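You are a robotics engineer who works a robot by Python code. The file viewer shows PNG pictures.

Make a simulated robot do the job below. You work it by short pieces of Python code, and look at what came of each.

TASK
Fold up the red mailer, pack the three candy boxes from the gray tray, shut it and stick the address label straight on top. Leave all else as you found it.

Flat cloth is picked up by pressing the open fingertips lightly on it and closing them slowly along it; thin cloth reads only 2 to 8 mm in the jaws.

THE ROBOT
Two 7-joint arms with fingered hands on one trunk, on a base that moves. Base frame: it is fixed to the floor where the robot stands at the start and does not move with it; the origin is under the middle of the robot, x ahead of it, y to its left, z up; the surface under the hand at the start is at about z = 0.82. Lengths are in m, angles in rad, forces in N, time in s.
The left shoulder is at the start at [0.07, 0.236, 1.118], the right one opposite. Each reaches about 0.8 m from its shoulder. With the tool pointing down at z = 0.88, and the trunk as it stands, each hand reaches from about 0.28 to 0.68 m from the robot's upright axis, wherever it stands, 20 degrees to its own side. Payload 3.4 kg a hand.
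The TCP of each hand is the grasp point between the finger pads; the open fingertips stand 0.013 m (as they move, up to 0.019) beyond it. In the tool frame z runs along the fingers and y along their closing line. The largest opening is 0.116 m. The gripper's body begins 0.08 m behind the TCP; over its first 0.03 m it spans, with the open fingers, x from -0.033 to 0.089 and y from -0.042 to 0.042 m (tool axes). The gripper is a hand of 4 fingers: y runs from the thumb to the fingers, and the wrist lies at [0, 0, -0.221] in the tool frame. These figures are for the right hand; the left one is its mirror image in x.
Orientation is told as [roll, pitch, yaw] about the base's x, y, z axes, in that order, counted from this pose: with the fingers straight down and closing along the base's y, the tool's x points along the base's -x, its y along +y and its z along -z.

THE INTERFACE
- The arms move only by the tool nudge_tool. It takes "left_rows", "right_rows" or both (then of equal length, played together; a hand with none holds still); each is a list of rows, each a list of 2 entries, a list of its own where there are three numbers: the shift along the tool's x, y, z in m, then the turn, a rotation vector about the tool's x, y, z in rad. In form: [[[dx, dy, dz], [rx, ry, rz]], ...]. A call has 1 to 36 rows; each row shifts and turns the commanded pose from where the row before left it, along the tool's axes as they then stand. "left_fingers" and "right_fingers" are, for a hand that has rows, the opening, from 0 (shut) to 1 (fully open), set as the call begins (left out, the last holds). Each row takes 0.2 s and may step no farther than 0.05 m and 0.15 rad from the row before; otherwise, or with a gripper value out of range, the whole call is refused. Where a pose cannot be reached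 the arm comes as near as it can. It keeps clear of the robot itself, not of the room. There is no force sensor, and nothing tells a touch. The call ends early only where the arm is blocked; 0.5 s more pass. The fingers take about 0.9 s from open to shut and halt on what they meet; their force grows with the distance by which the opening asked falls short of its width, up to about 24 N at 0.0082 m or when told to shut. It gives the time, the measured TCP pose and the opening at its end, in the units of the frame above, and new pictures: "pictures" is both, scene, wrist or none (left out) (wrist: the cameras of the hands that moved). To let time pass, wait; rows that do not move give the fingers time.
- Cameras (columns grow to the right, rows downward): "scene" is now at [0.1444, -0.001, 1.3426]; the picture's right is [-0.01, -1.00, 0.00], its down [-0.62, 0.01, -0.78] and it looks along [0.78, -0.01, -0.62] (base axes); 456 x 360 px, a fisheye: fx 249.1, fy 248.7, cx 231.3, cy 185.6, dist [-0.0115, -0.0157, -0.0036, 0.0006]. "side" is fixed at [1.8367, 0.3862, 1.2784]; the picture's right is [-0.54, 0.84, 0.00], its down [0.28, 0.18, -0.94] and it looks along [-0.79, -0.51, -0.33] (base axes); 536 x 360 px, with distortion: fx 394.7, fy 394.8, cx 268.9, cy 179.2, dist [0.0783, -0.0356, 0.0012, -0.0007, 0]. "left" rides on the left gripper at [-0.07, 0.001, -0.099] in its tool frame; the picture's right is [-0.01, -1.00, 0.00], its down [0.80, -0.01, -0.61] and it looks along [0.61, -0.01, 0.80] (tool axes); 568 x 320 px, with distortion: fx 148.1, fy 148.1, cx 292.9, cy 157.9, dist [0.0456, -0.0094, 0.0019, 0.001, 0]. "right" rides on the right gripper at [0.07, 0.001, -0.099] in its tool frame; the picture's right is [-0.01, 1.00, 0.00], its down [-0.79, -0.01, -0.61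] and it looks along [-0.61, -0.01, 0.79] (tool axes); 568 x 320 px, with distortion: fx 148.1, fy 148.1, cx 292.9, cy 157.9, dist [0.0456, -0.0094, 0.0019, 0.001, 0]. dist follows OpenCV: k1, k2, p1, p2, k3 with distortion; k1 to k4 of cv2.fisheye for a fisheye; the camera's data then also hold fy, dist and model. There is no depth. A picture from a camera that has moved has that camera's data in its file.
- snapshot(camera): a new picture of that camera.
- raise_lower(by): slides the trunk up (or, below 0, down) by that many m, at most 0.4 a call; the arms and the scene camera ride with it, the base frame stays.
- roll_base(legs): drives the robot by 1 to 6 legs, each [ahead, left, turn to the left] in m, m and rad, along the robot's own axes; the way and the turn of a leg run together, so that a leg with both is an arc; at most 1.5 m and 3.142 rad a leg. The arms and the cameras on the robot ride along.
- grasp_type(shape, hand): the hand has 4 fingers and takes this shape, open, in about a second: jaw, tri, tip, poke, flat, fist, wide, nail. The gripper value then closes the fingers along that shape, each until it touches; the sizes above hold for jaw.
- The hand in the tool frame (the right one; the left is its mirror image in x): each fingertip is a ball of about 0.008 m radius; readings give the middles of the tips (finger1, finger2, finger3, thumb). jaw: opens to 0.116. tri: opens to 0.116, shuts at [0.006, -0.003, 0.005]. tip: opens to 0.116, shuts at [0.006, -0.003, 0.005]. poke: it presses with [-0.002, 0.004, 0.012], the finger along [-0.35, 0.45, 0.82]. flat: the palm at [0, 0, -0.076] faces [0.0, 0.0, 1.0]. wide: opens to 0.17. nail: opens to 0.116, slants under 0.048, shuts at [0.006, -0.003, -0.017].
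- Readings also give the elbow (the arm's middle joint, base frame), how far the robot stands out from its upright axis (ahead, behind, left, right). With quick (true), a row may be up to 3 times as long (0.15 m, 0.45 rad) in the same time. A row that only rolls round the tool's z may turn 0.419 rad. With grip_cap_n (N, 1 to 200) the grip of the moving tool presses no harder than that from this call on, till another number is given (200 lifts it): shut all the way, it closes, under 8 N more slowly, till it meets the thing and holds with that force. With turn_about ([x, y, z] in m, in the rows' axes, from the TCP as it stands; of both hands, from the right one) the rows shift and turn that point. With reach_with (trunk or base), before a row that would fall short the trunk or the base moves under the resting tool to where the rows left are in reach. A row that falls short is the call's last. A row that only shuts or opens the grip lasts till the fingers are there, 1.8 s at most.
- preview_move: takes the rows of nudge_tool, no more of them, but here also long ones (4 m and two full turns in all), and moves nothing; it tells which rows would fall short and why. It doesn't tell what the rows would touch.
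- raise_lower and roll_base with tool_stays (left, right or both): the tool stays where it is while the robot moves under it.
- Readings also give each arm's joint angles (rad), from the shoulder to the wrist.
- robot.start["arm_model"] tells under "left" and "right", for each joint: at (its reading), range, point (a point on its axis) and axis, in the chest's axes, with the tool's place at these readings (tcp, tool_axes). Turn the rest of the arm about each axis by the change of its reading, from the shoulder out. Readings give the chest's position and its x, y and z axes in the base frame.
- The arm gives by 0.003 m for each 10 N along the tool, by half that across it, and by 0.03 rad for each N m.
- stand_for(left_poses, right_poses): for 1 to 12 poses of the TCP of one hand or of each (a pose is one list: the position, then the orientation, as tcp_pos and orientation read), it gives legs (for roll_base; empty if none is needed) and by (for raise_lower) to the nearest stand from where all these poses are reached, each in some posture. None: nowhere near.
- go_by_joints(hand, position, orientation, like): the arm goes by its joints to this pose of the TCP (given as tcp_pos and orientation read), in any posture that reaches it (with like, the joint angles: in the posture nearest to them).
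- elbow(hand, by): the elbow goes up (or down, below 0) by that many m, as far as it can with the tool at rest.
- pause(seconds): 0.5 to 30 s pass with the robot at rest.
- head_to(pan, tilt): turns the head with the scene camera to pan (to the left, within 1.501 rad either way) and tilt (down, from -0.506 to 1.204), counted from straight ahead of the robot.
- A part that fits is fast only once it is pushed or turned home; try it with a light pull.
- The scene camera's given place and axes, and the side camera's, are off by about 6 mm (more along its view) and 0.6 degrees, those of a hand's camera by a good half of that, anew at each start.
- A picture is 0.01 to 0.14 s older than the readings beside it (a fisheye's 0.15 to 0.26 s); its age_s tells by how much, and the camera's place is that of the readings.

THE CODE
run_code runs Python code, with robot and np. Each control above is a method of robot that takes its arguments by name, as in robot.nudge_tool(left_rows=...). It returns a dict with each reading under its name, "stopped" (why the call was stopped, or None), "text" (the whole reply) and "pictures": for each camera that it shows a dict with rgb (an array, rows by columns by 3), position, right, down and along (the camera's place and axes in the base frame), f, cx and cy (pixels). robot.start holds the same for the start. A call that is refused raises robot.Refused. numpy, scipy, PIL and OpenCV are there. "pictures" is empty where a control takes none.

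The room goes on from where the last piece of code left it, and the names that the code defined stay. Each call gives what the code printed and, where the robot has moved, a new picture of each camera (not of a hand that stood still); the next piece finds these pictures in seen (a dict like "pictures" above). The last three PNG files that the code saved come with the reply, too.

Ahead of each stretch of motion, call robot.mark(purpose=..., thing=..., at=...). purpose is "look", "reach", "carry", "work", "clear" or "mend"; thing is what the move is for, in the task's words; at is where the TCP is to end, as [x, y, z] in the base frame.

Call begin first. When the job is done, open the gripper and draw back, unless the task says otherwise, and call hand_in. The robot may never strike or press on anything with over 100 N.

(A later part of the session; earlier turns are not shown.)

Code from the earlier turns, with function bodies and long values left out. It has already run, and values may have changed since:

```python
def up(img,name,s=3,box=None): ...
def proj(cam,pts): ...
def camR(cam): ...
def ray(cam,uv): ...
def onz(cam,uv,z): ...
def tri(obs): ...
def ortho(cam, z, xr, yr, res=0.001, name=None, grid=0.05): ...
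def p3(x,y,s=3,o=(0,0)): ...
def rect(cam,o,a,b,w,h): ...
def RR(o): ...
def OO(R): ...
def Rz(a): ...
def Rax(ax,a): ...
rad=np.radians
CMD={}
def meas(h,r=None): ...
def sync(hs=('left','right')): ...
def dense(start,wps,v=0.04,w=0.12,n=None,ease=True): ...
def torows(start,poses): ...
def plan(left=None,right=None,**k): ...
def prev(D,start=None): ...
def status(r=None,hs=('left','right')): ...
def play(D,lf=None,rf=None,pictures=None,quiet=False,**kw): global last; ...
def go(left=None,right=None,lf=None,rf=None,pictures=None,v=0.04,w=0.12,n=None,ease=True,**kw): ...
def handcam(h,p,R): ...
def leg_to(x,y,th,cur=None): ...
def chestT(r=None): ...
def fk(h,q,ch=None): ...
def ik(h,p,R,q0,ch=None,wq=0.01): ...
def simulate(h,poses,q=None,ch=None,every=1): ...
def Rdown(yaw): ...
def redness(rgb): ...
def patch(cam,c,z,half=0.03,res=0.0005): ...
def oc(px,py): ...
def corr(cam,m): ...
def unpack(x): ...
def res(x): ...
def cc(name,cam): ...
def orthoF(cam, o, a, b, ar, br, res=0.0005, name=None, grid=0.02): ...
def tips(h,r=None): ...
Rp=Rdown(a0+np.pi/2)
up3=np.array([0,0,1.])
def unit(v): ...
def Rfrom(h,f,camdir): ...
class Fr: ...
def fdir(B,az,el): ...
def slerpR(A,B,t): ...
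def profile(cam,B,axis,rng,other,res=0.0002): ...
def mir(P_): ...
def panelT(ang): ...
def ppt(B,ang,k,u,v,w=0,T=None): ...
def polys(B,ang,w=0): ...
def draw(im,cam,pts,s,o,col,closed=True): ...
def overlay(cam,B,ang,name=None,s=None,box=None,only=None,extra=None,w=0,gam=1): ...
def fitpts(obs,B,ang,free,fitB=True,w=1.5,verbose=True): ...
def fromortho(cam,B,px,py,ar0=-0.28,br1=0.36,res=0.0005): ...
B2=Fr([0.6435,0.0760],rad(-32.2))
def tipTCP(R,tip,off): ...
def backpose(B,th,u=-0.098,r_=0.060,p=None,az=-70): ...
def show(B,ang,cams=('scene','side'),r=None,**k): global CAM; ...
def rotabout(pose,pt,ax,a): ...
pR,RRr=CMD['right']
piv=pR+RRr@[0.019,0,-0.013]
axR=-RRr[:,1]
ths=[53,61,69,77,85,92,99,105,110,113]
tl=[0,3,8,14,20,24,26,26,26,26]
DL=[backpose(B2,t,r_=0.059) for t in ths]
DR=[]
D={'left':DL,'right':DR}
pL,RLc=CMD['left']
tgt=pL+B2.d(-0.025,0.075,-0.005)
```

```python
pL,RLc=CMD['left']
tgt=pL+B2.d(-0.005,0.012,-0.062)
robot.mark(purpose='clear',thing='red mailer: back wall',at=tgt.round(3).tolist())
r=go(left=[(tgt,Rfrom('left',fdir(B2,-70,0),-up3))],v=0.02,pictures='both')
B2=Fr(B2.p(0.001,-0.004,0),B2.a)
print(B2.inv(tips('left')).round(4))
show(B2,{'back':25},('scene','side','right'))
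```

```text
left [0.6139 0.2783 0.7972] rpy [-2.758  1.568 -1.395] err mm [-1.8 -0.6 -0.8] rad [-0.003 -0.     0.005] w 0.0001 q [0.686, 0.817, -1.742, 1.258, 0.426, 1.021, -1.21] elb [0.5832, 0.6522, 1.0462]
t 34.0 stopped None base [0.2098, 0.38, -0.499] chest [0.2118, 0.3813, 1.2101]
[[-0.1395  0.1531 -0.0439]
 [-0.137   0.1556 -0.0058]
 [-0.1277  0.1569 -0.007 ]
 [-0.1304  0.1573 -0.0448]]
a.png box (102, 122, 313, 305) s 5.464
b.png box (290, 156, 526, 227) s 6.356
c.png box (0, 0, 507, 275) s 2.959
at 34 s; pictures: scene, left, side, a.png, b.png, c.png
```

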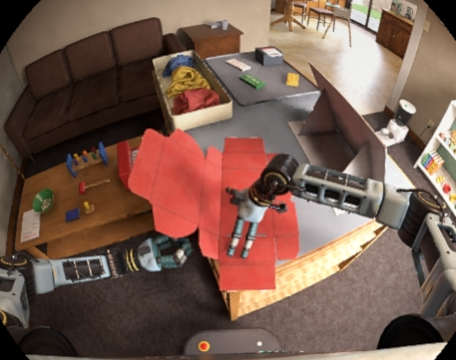

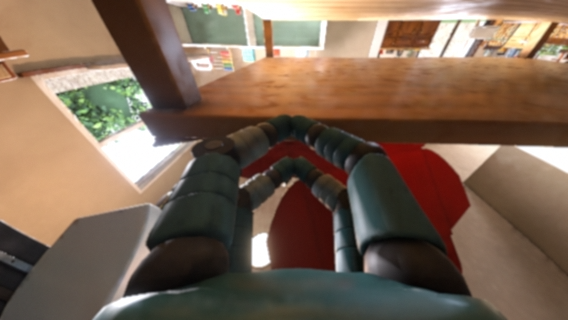

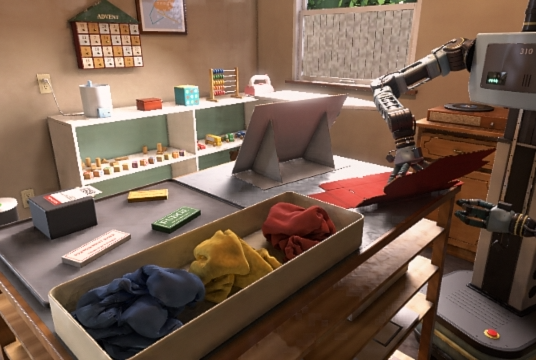

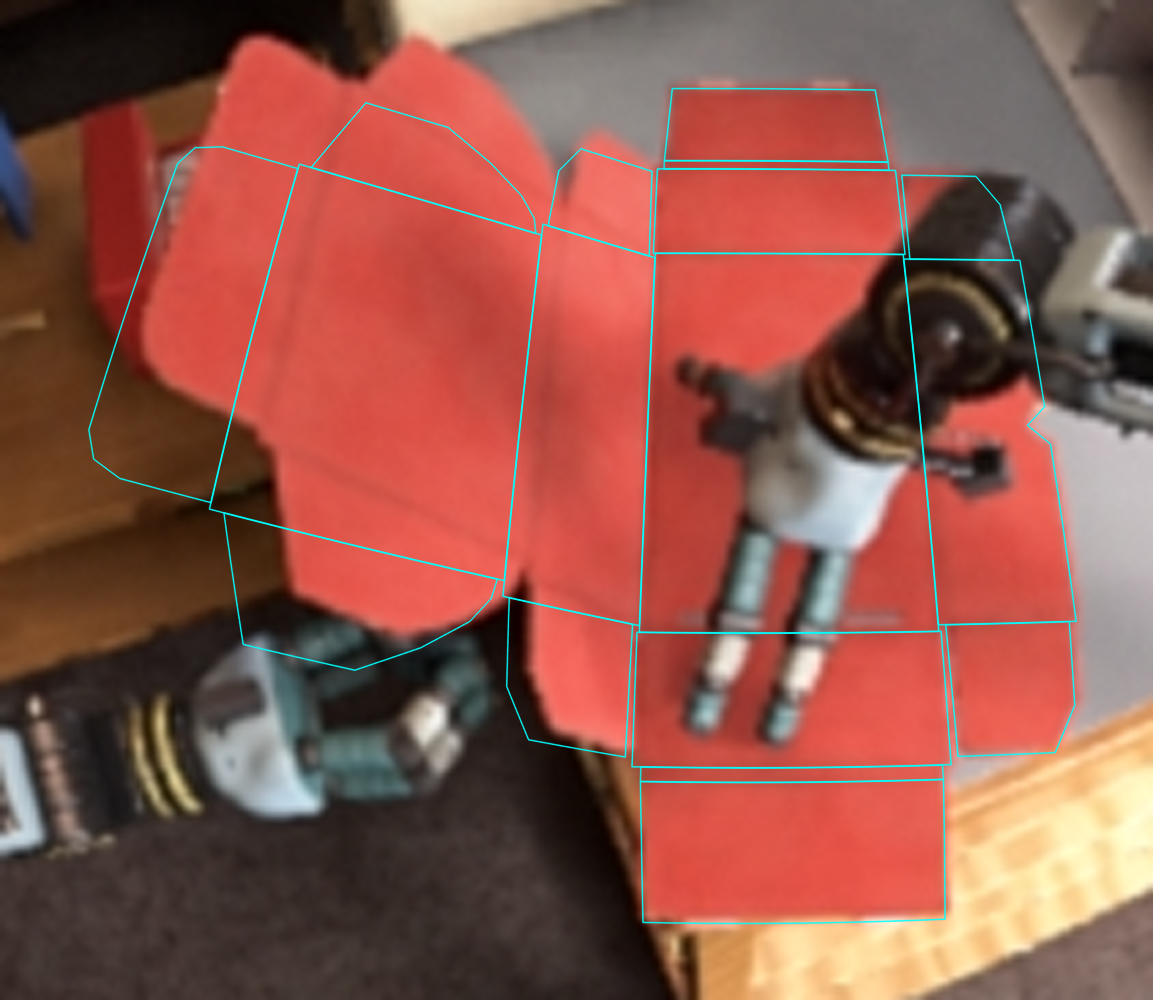

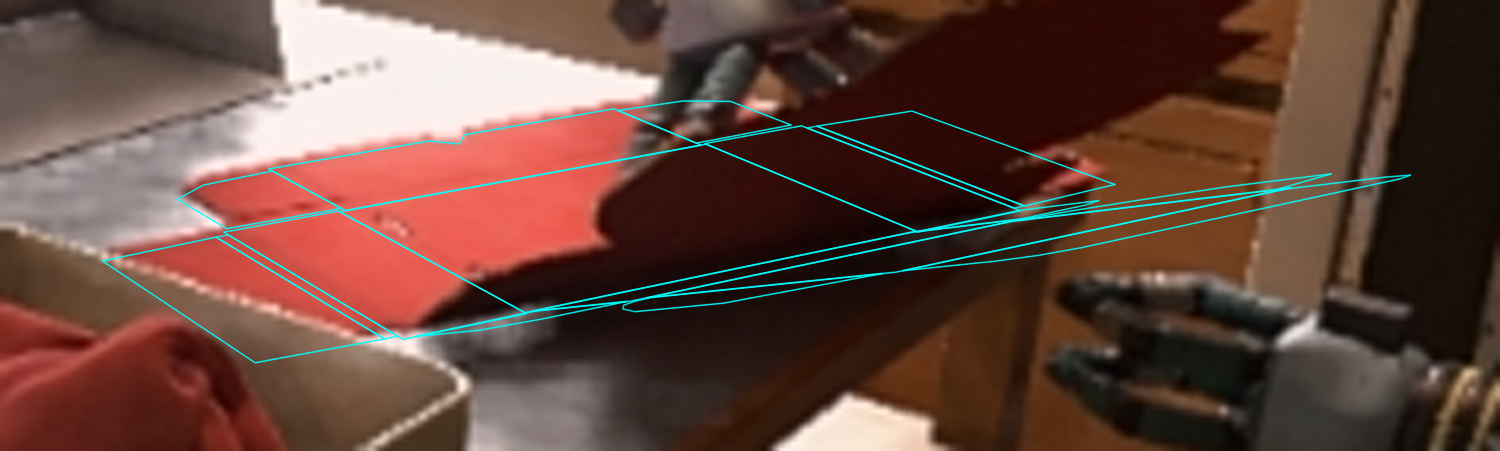

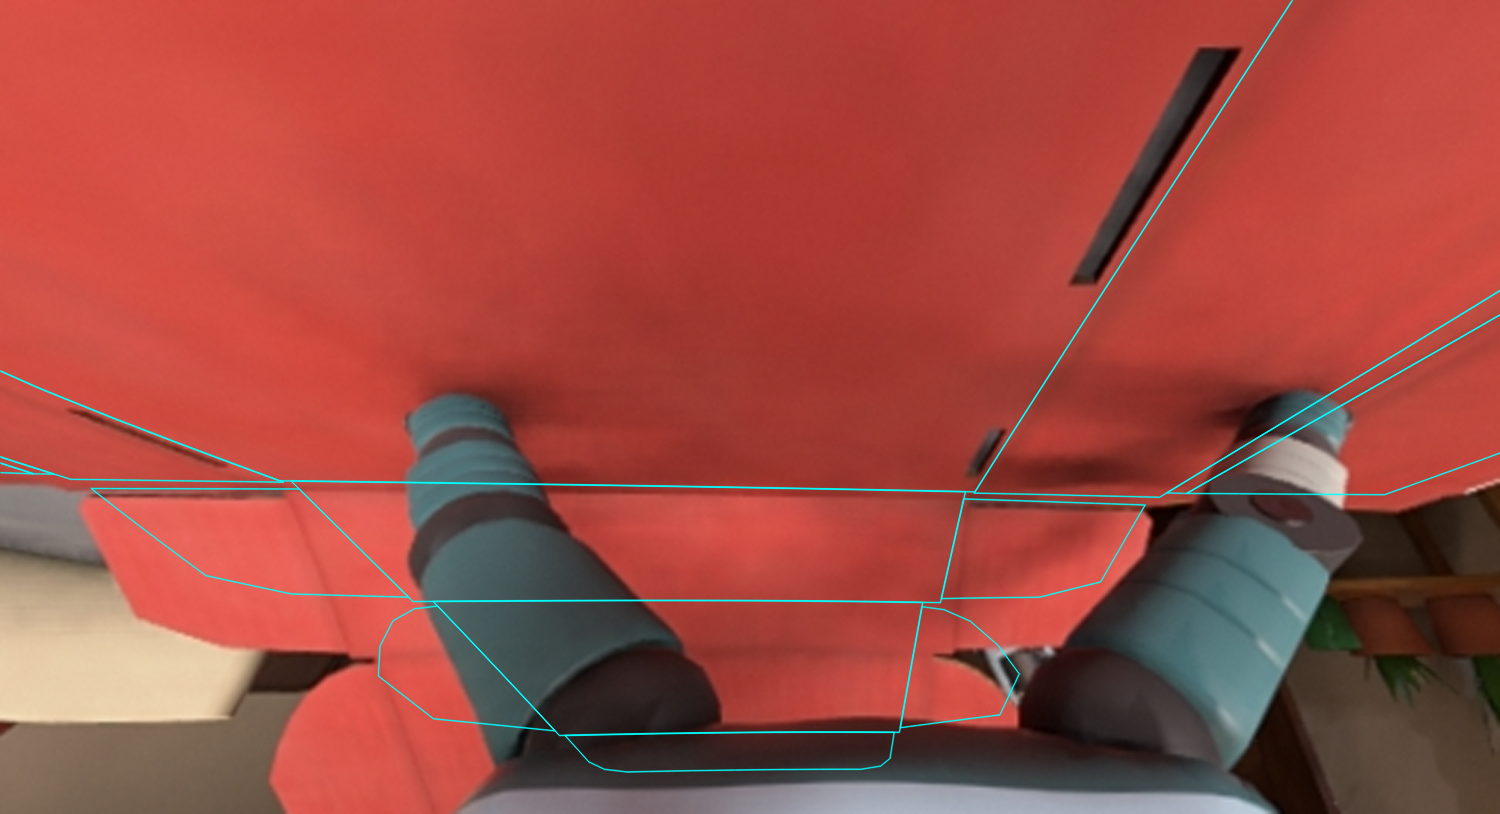

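```python
pR,RRr=CMD['right']; piv=pR+RRr@[0.019,0,-0.013]
p_,R_=rotabout((pR,RRr),piv,axR,rad(9)); sh=B2.d(0.0,-0.04,0)
DR=[(pR+[0,0,0.009],RRr),(pR+[0,0,0.012]+0.3*sh,slerpR(RRr,R_,0.3)),(p_+[0,0,0.012]+0.8*sh,slerpR(RRr,R_,0.8)),(p_+[0,0,0.008]+sh,R_),(p_+[0,0,0.002]+sh,R_),(p_+sh,R_),(p_+sh,R_)]
def bp(th,r_): return backpose(B2,th,u=-0.085,r_=r_,p=min(-25,75-th))
p46=bp(44,0.063)
DL=dense(CMD['left'],[(p46[0]+B2.d(-0.01,0.018,-0.012),slerpR(CMD['left'][1],p46[1],0.7)),p46],n=len(DR))
ths=[52,62,72,82,92,100,107,114,120,125]; rs=[.063,.063,.063,.063,.063,.0625,.062,.061,.060,.059]
DL+=[bp(t,x) for t,x in zip(ths,rs)]; DR+=[DR[-1]]*(len(DL)-len(DR))
D={'left':DL,'right':DR}; prev(D); q=simulate('right',DR[3:6]); q=simulate('left',DL+[bp(t,0.055) for t in (132,139,146,152)],every=3)
SIGN=[np.array([0.44,-0.16,1.09]),np.array([0.835,-0.295,1.09]),np.array([0.392,-0.30,0.82])]
def segd(a,b,c,d):
    t=np.linspace(0,1,40)[:,None]; A=a+(b-a)*t; C=c+(d-c)*t; return np.min(np.linalg.norm(A[:,None]-C[None],axis=2))
def signclear(h,q,ch=None):
    p,R,pts=fk(h,q,ch); return [round(min(segd(a,b,SIGN[0],SIGN[1]),segd(a,b,SIGN[0],SIGN[2])),3) for a,b in ((pts[1],pts[3]),(pts[3],pts[5]),(pts[5],p))]
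print(signclear('right',simulate('right',DR[5:6])))
```

```text
every row is in reach
left fingertips at the last pose, as now bent (base frame): [[0.594, 0.184, 0.848], [0.59, 0.156, 0.873], [0.599, 0.153, 0.872], [0.604, 0.183, 0.849]]
right fingertips at the last pose, as now bent (base frame): [[0.479, 0.137, 0.827], [0.496, 0.164, 0.848], [0.658, 0.071, 0.849], [0.643, 0.045, 0.826]]
0 [0.572 0.11  0.835] q [ 0.93  0.79 -1.35  1.7  -1.6   0.93  0.74] elb [ 0.227 -0.095  1.084] wr [ 5.090e-01 -1.000e-03  1.016e+00] e 0.0000 0.000
1 [0.572 0.11  0.829] q [ 0.92  0.78 -1.35  1.69 -1.6   0.92  0.72] elb [ 0.228 -0.093  1.082] wr [ 5.09e-01 -1.00e-03  1.01e+00] e 0.0000 0.000
2 [0.572 0.11  0.827] q [ 0.92  0.78 -1.35  1.68 -1.6   0.92  0.72] elb [ 0.228 -0.093  1.081] wr [ 5.090e-01 -1.000e-03  1.008e+00] e 0.0000 0.000
0 [0.621 0.277 0.802] q [ 0.73  0.85 -1.75  1.32  0.41  0.96 -1.17] elb [0.588 0.659 1.053] wr [0.668 0.493 0.81 ] e 0.0000 0.000
3 [0.64  0.258 0.825] q [ 0.96  0.95 -1.84  1.55  0.31  0.63 -0.99] elb [0.608 0.67  1.096] wr [0.685 0.468 0.881] e 0.0000 0.000
6 [0.639 0.232 0.842] q [ 1.22  0.93 -2.01  1.71  0.22  0.36 -0.77] elb [0.629 0.655 1.131] wr [0.682 0.428 0.935] e 0.0000 0.000
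9 [0.627 0.212 0.862] q [ 1.27  0.91 -2.02  1.78  0.22  0.28 -0.74] elb [0.633 0.649 1.138] wr [0.669 0.408 0.955] e 0.0000 0.000
12 [0.611 0.187 0.868] q [ 1.25  0.86 -1.98  1.8   0.24  0.2  -0.73] elb [0.637 0.634 1.133] wr [0.653 0.383 0.962] e 0.0000 0.000
15 [0.601 0.174 0.866] q [ 1.78  0.51 -2.44  1.88  0.44 -0.02 -0.48] elb [0.656 0.543 1.237] wr [0.634 0.327 1.023] e 0.0000 0.000
18 [0.594 0.165 0.858] q [ 1.81  0.34 -2.33  1.8   1.63 -0.42 -1.48] elb [0.647 0.494 1.25 ] wr [0.615 0.26  1.057] e 0.0000 0.000
20 [0.59  0.159 0.853] q [ 1.8   0.17 -2.27  1.65  1.78 -0.68 -1.53] elb [0.633 0.45  1.251] wr [0.6   0.207 1.069] e 0.0000 0.000
0 [0.572 0.11  0.827] q [ 0.92  0.78 -1.35  1.68 -1.6   0.92  0.72] elb [ 0.228 -0.093  1.081] wr [ 5.090e-01 -1.000e-03  1.008e+00] e 0.0000 0.000
[np.float64(0.222), np.float64(0.14), np.float64(0.191)]
at 34 s; pictures: scene, side
```

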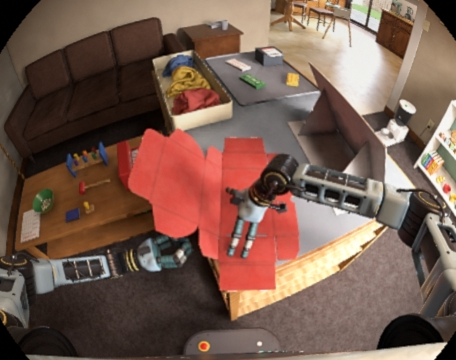

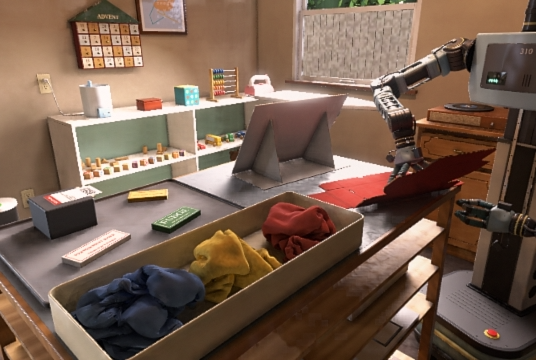

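```python
robot.mark(purpose='work',thing='red mailer: crease the back wall',at=DL[-1][0].round(3).tolist())
r=play(D,pictures='both')
print(B2.inv(tips('left')).round(4)); print(B2.inv(tips('right')).round(4))
show(B2,{'back':125},('scene','side','left'))
```

```text
left [0.5974 0.1715 0.8615] rpy [0.003 0.704 1.364] err mm [-1.5  0.1 -3.1] rad [-0.005  0.003  0.004] w 0.0001 q [1.855, 0.398, -2.51, 1.88, 0.396, -0.033, -0.312] elb [0.6514, 0.5152, 1.2568]
right [0.571  0.1106 0.8283] rpy [ 0.005 -0.609  1.052] err mm [-1.   1.   1.6] rad [ 0.     0.004 -0.   ] w 0.1691 q [0.916, 0.78, -1.361, 1.689, -1.607, 0.913, 0.733] elb [0.2262, -0.0943, 1.0792]
t 37.9 stopped None base [0.2098, 0.38, -0.499] chest [0.211, 0.3798, 1.2107]
[[-0.1021  0.0689  0.0242]
 [-0.0893  0.0437  0.0499]
 [-0.0806  0.0465  0.0476]
 [-0.0932  0.0735  0.0242]]
[[-0.1725 -0.0329  0.0059]
 [-0.1737 -0.0012  0.0284]
 [ 0.0122  0.0069  0.0277]
 [ 0.015  -0.0243  0.0081]]
a.png box (201, 101, 313, 305) s 4.902
b.png box (290, 98, 479, 227) s 7.752
c.png box (99, 25, 523, 313) s 3.472
at 38 s; pictures: scene, right, left, side, a.png, b.png, c.png
```

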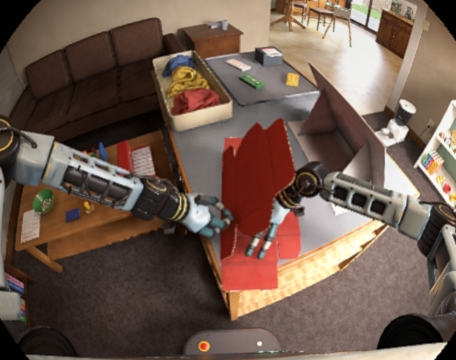

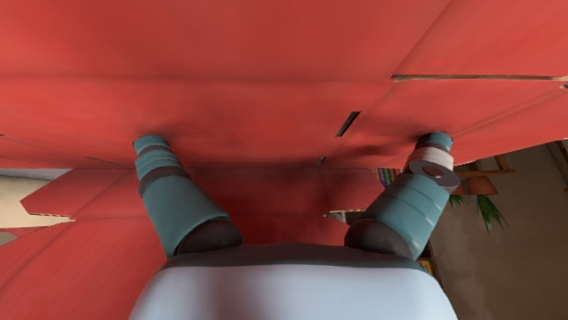

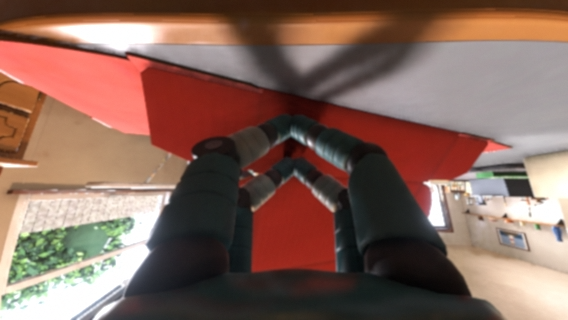

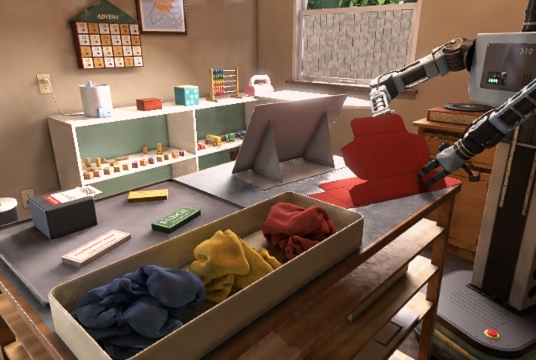

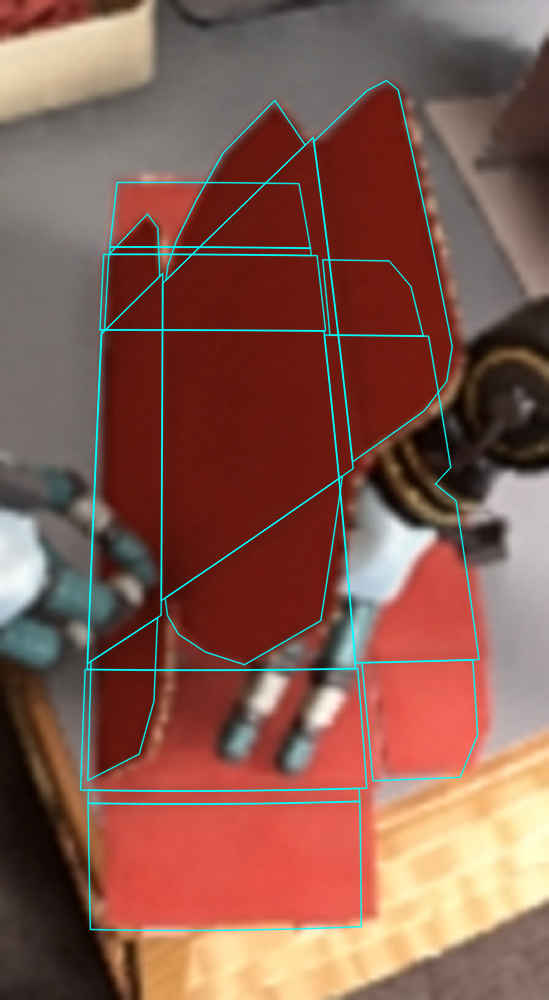

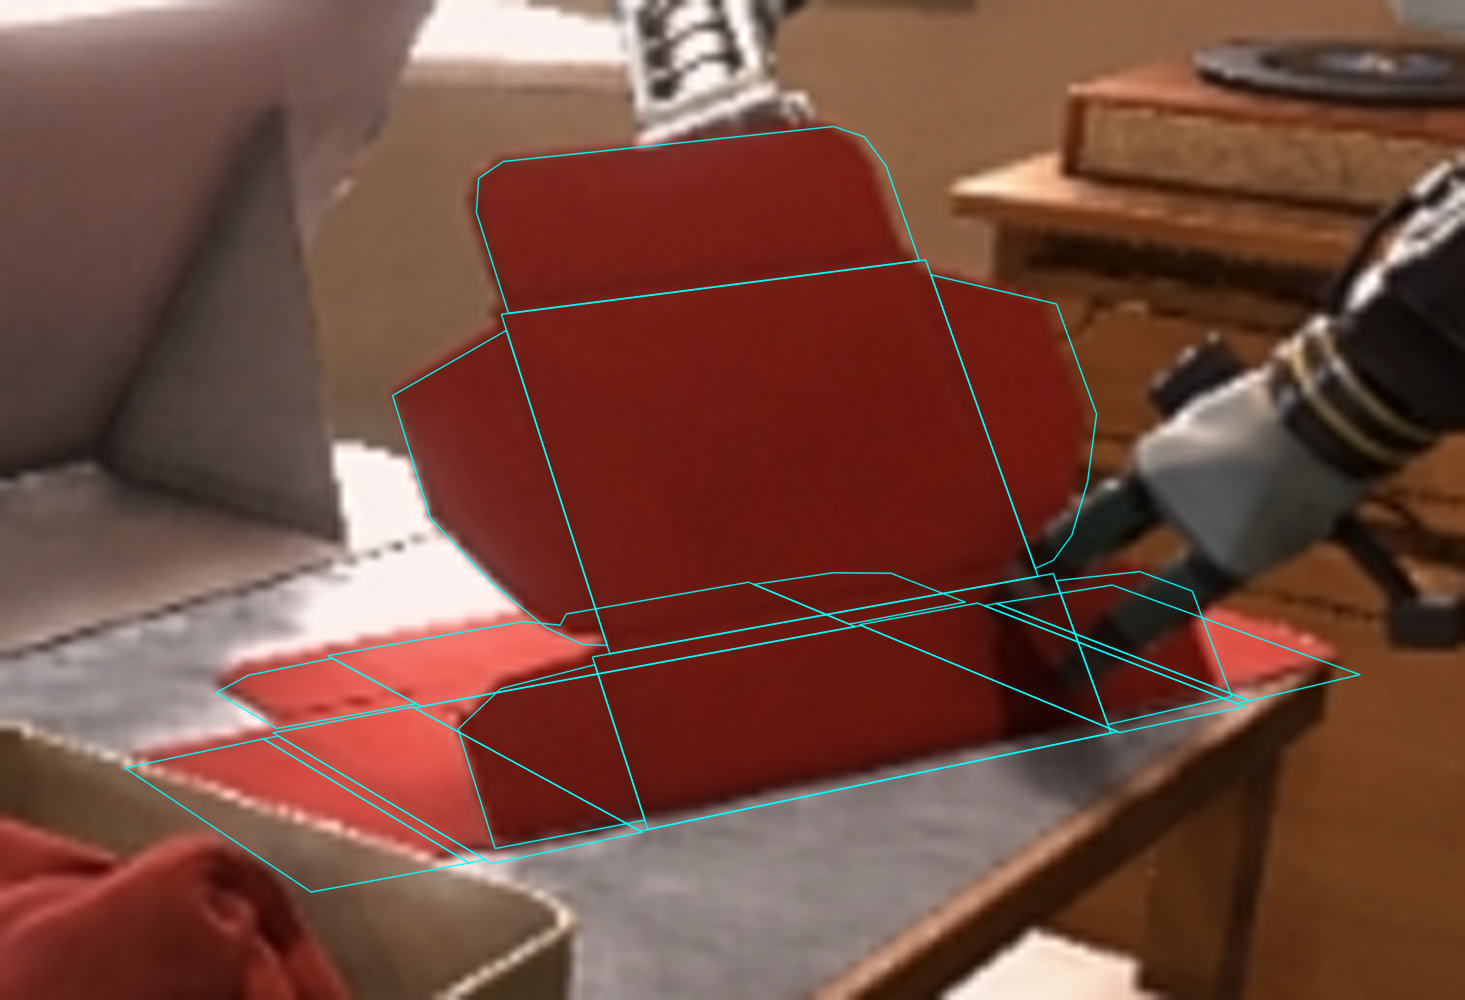

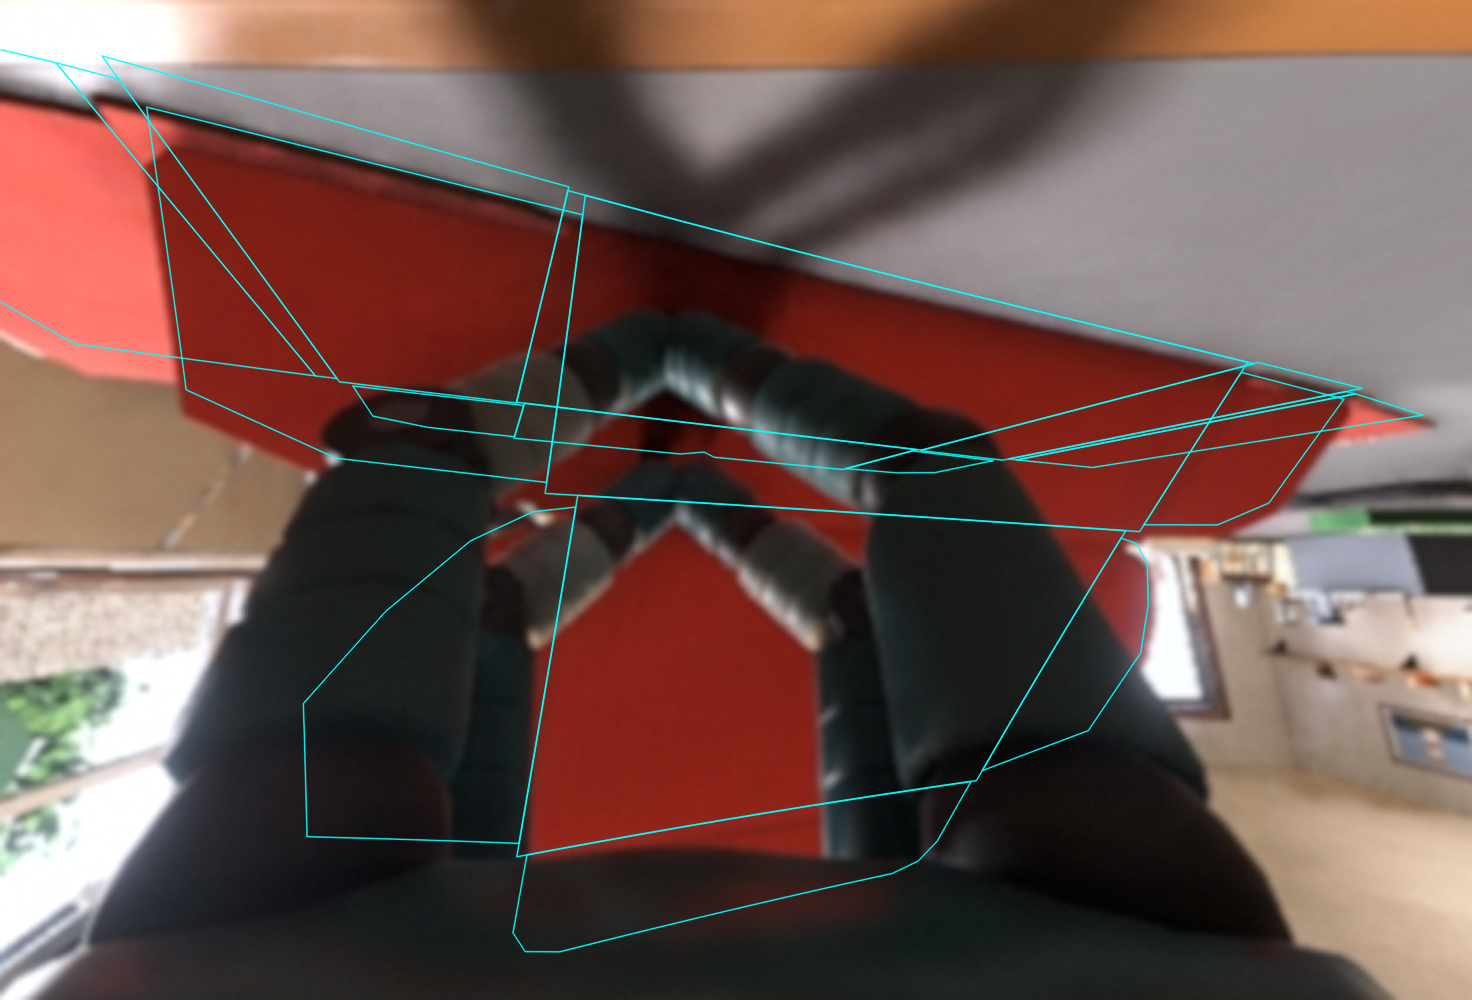

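```python
pR,RRr=CMD['right']
p1=pR-RRr[:,2]*0.024+B2.d(0,-0.008,0); p2=p1+B2.d(-0.10,0,0.005); p3_=p1+B2.d(-0.195,-0.005,0.05)
R3_=slerpR(RRr,Rp,0.3)
DR=[(p1,RRr)]+dense((p1,RRr),[(p2,RRr),(p3_,R3_)],v=0.035)
prev({'right':DR}); q=simulate('right',DR,every=3); print(signclear('right',q))
robot.mark(purpose='clear',thing='red mailer',at=p3_.round(3).tolist())
r=play({'right':DR},rf=0.3,pictures='both'); status(r,('left',))
B2=Fr(B2.p(0.001,-0.005,0),B2.a+rad(1.0))
show(B2,{'back':122},('scene','side','left'))
```

```text
right hand would fall short: row 8 (row 8: joint 4 at its end (1 is at the shoulder); short by 0.015 m and 0.017 rad; the last pose is in reach with the trunk moved by 0.05 m; with reach_with the robot looks for a place from which the rows are in reach)
right fingertips at the last pose, as now bent (base frame): [[0.302, 0.218, 0.899], [0.319, 0.248, 0.915], [0.481, 0.156, 0.916], [0.466, 0.125, 0.902]]
0 [0.561 0.091 0.846] q [ 0.93  0.85 -1.33  1.74 -1.56  0.95  0.7 ] elb [ 0.213 -0.104  1.093] wr [ 0.498 -0.02   1.028] e 0.0000 0.000
3 [0.488 0.137 0.85 ] q [ 0.86  1.03 -1.38  2.09 -1.74  0.86  0.93] elb [ 0.165 -0.114  1.103] wr [0.426 0.026 1.032] e 0.0000 0.000
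6 [0.406 0.184 0.886] q [ 0.85  1.11 -1.41  2.5  -2.06  1.08  1.37] elb [ 0.146 -0.118  1.114] wr [0.358 0.099 1.085] e 0.0000 0.000
7 [0.393 0.191 0.896] q [ 0.89  1.08 -1.42  2.51 -2.02  1.14  1.4 ] elb [ 0.156 -0.119  1.114] wr [0.36  0.107 1.095] e 0.0068 0.032
[np.float64(0.288), np.float64(0.239), np.float64(0.278)]
right [0.4047 0.1858 0.8876] rpy [ 0.004 -0.449  1.055] err mm [11.5 -4.7 -8.8] rad [ 0.02  -0.007  0.002] w 0.0392 q [0.836, 1.103, -1.407, 2.51, -2.082, 1.096, 1.384] elb [0.1491, -0.1155, 1.1071]
t 40.2 stopped None base [0.2098, 0.38, -0.499] chest [0.2117, 0.3783, 1.2101]
left [0.5991 0.1703 0.8619] rpy [1.00e-03 6.97e-01 1.36e+00] err mm [ 0.2 -1.1 -2.7] rad [0.001 0.001 0.001] w 0.0001 q [1.861, 0.389, -2.513, 1.88, 0.4, -0.035, -0.311] elb [0.6507, 0.5117, 1.259]
t 40.2 stopped None base [0.2098, 0.38, -0.499] chest [0.2117, 0.3783, 1.2101]
a.png box (205, 98, 315, 305) s 4.831
b.png box (289, 96, 477, 227) s 7.634
c.png box (106, 39, 523, 320) s 3.559
at 40 s; pictures: scene, right, side, a.png, b.png, c.png
```

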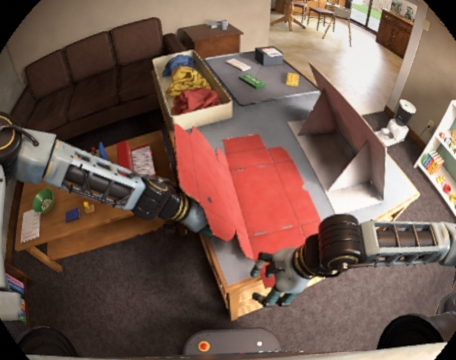

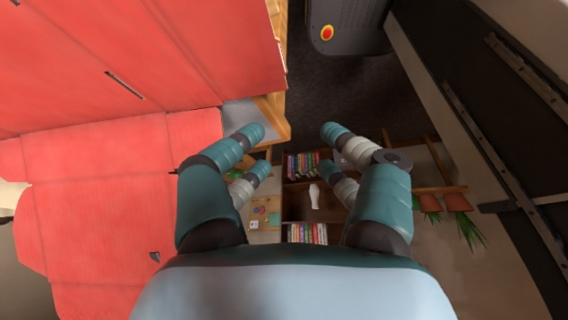

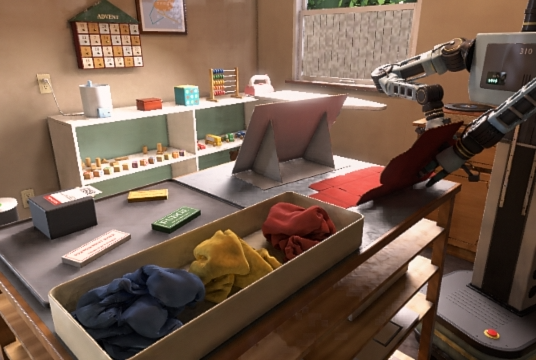

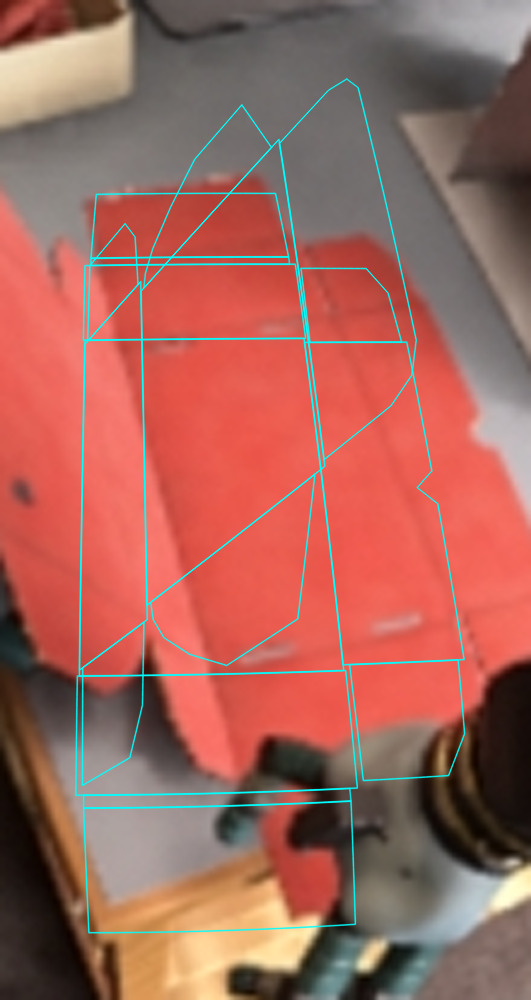

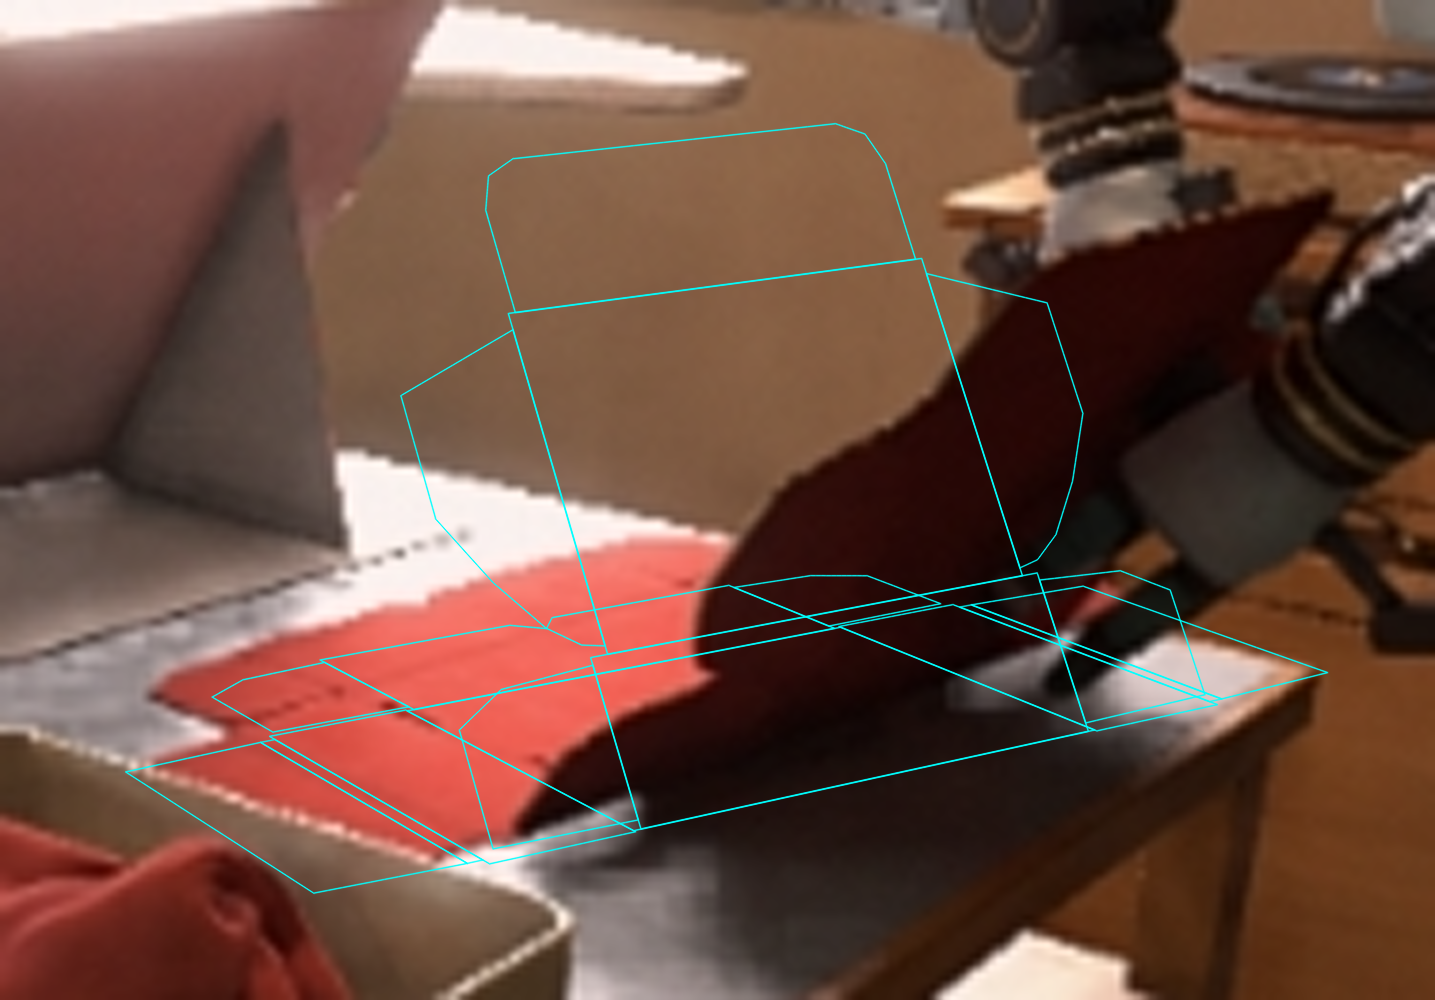

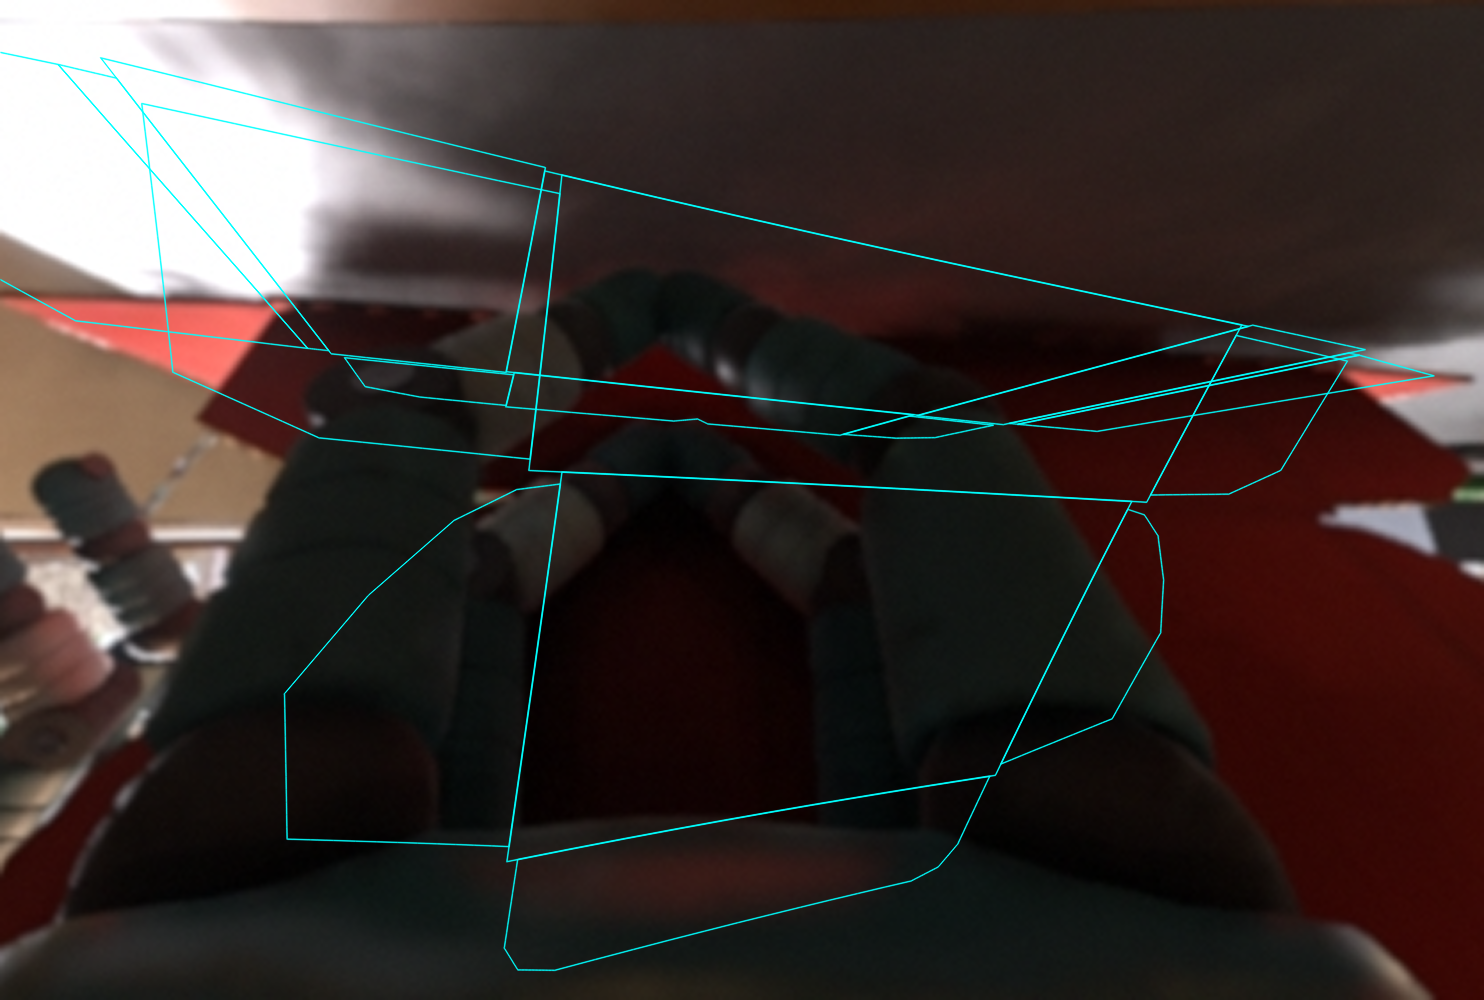

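```python
print(r['text'][:600])
S7=CAM['scene']; D7=CAM['side']; R7=cc('right',r['pictures']['right'])
up(S7['rgb'],'a.png',6,(160,110,340,300)); up(R7['rgb'],'b.png',4,(0,0,320,320)); up(D7['rgb'],'c.png',7,(290,100,490,230))
```

```text
time_s: 40.2
left_tcp_pos: [0.5991, 0.1703, 0.8619]
left_orientation: [0.001, 0.697, 1.36]
left_gripper_width: 0.0001
left_shape: jaw
left_fingertips: [[-0.0191, 0.0075, 0.0039], [0.019, 0.0043, 0.0025], [0.0178, -0.0049, 0.0045], [-0.02, -0.0025, 0.0031]]
left_joint angles: [1.861, 0.389, -2.513, 1.88, 0.4, -0.035, -0.311]
left_elbow: [0.6507, 0.5117, 1.259]
right_tcp_pos: [0.4047, 0.1858, 0.8876]
right_orientation: [0.004, -0.449, 1.055]
right_gripper_width: 0.0392
right_shape: wide
right_fingertips: [[0.0194, 0.0232, 0.003], [-0.019, 0.0249, 0.003], [-0.0191, -0.0241, 0.0024], [0.0189, -0.0
at 40 s; pictures: a.png, b.png, c.png
```

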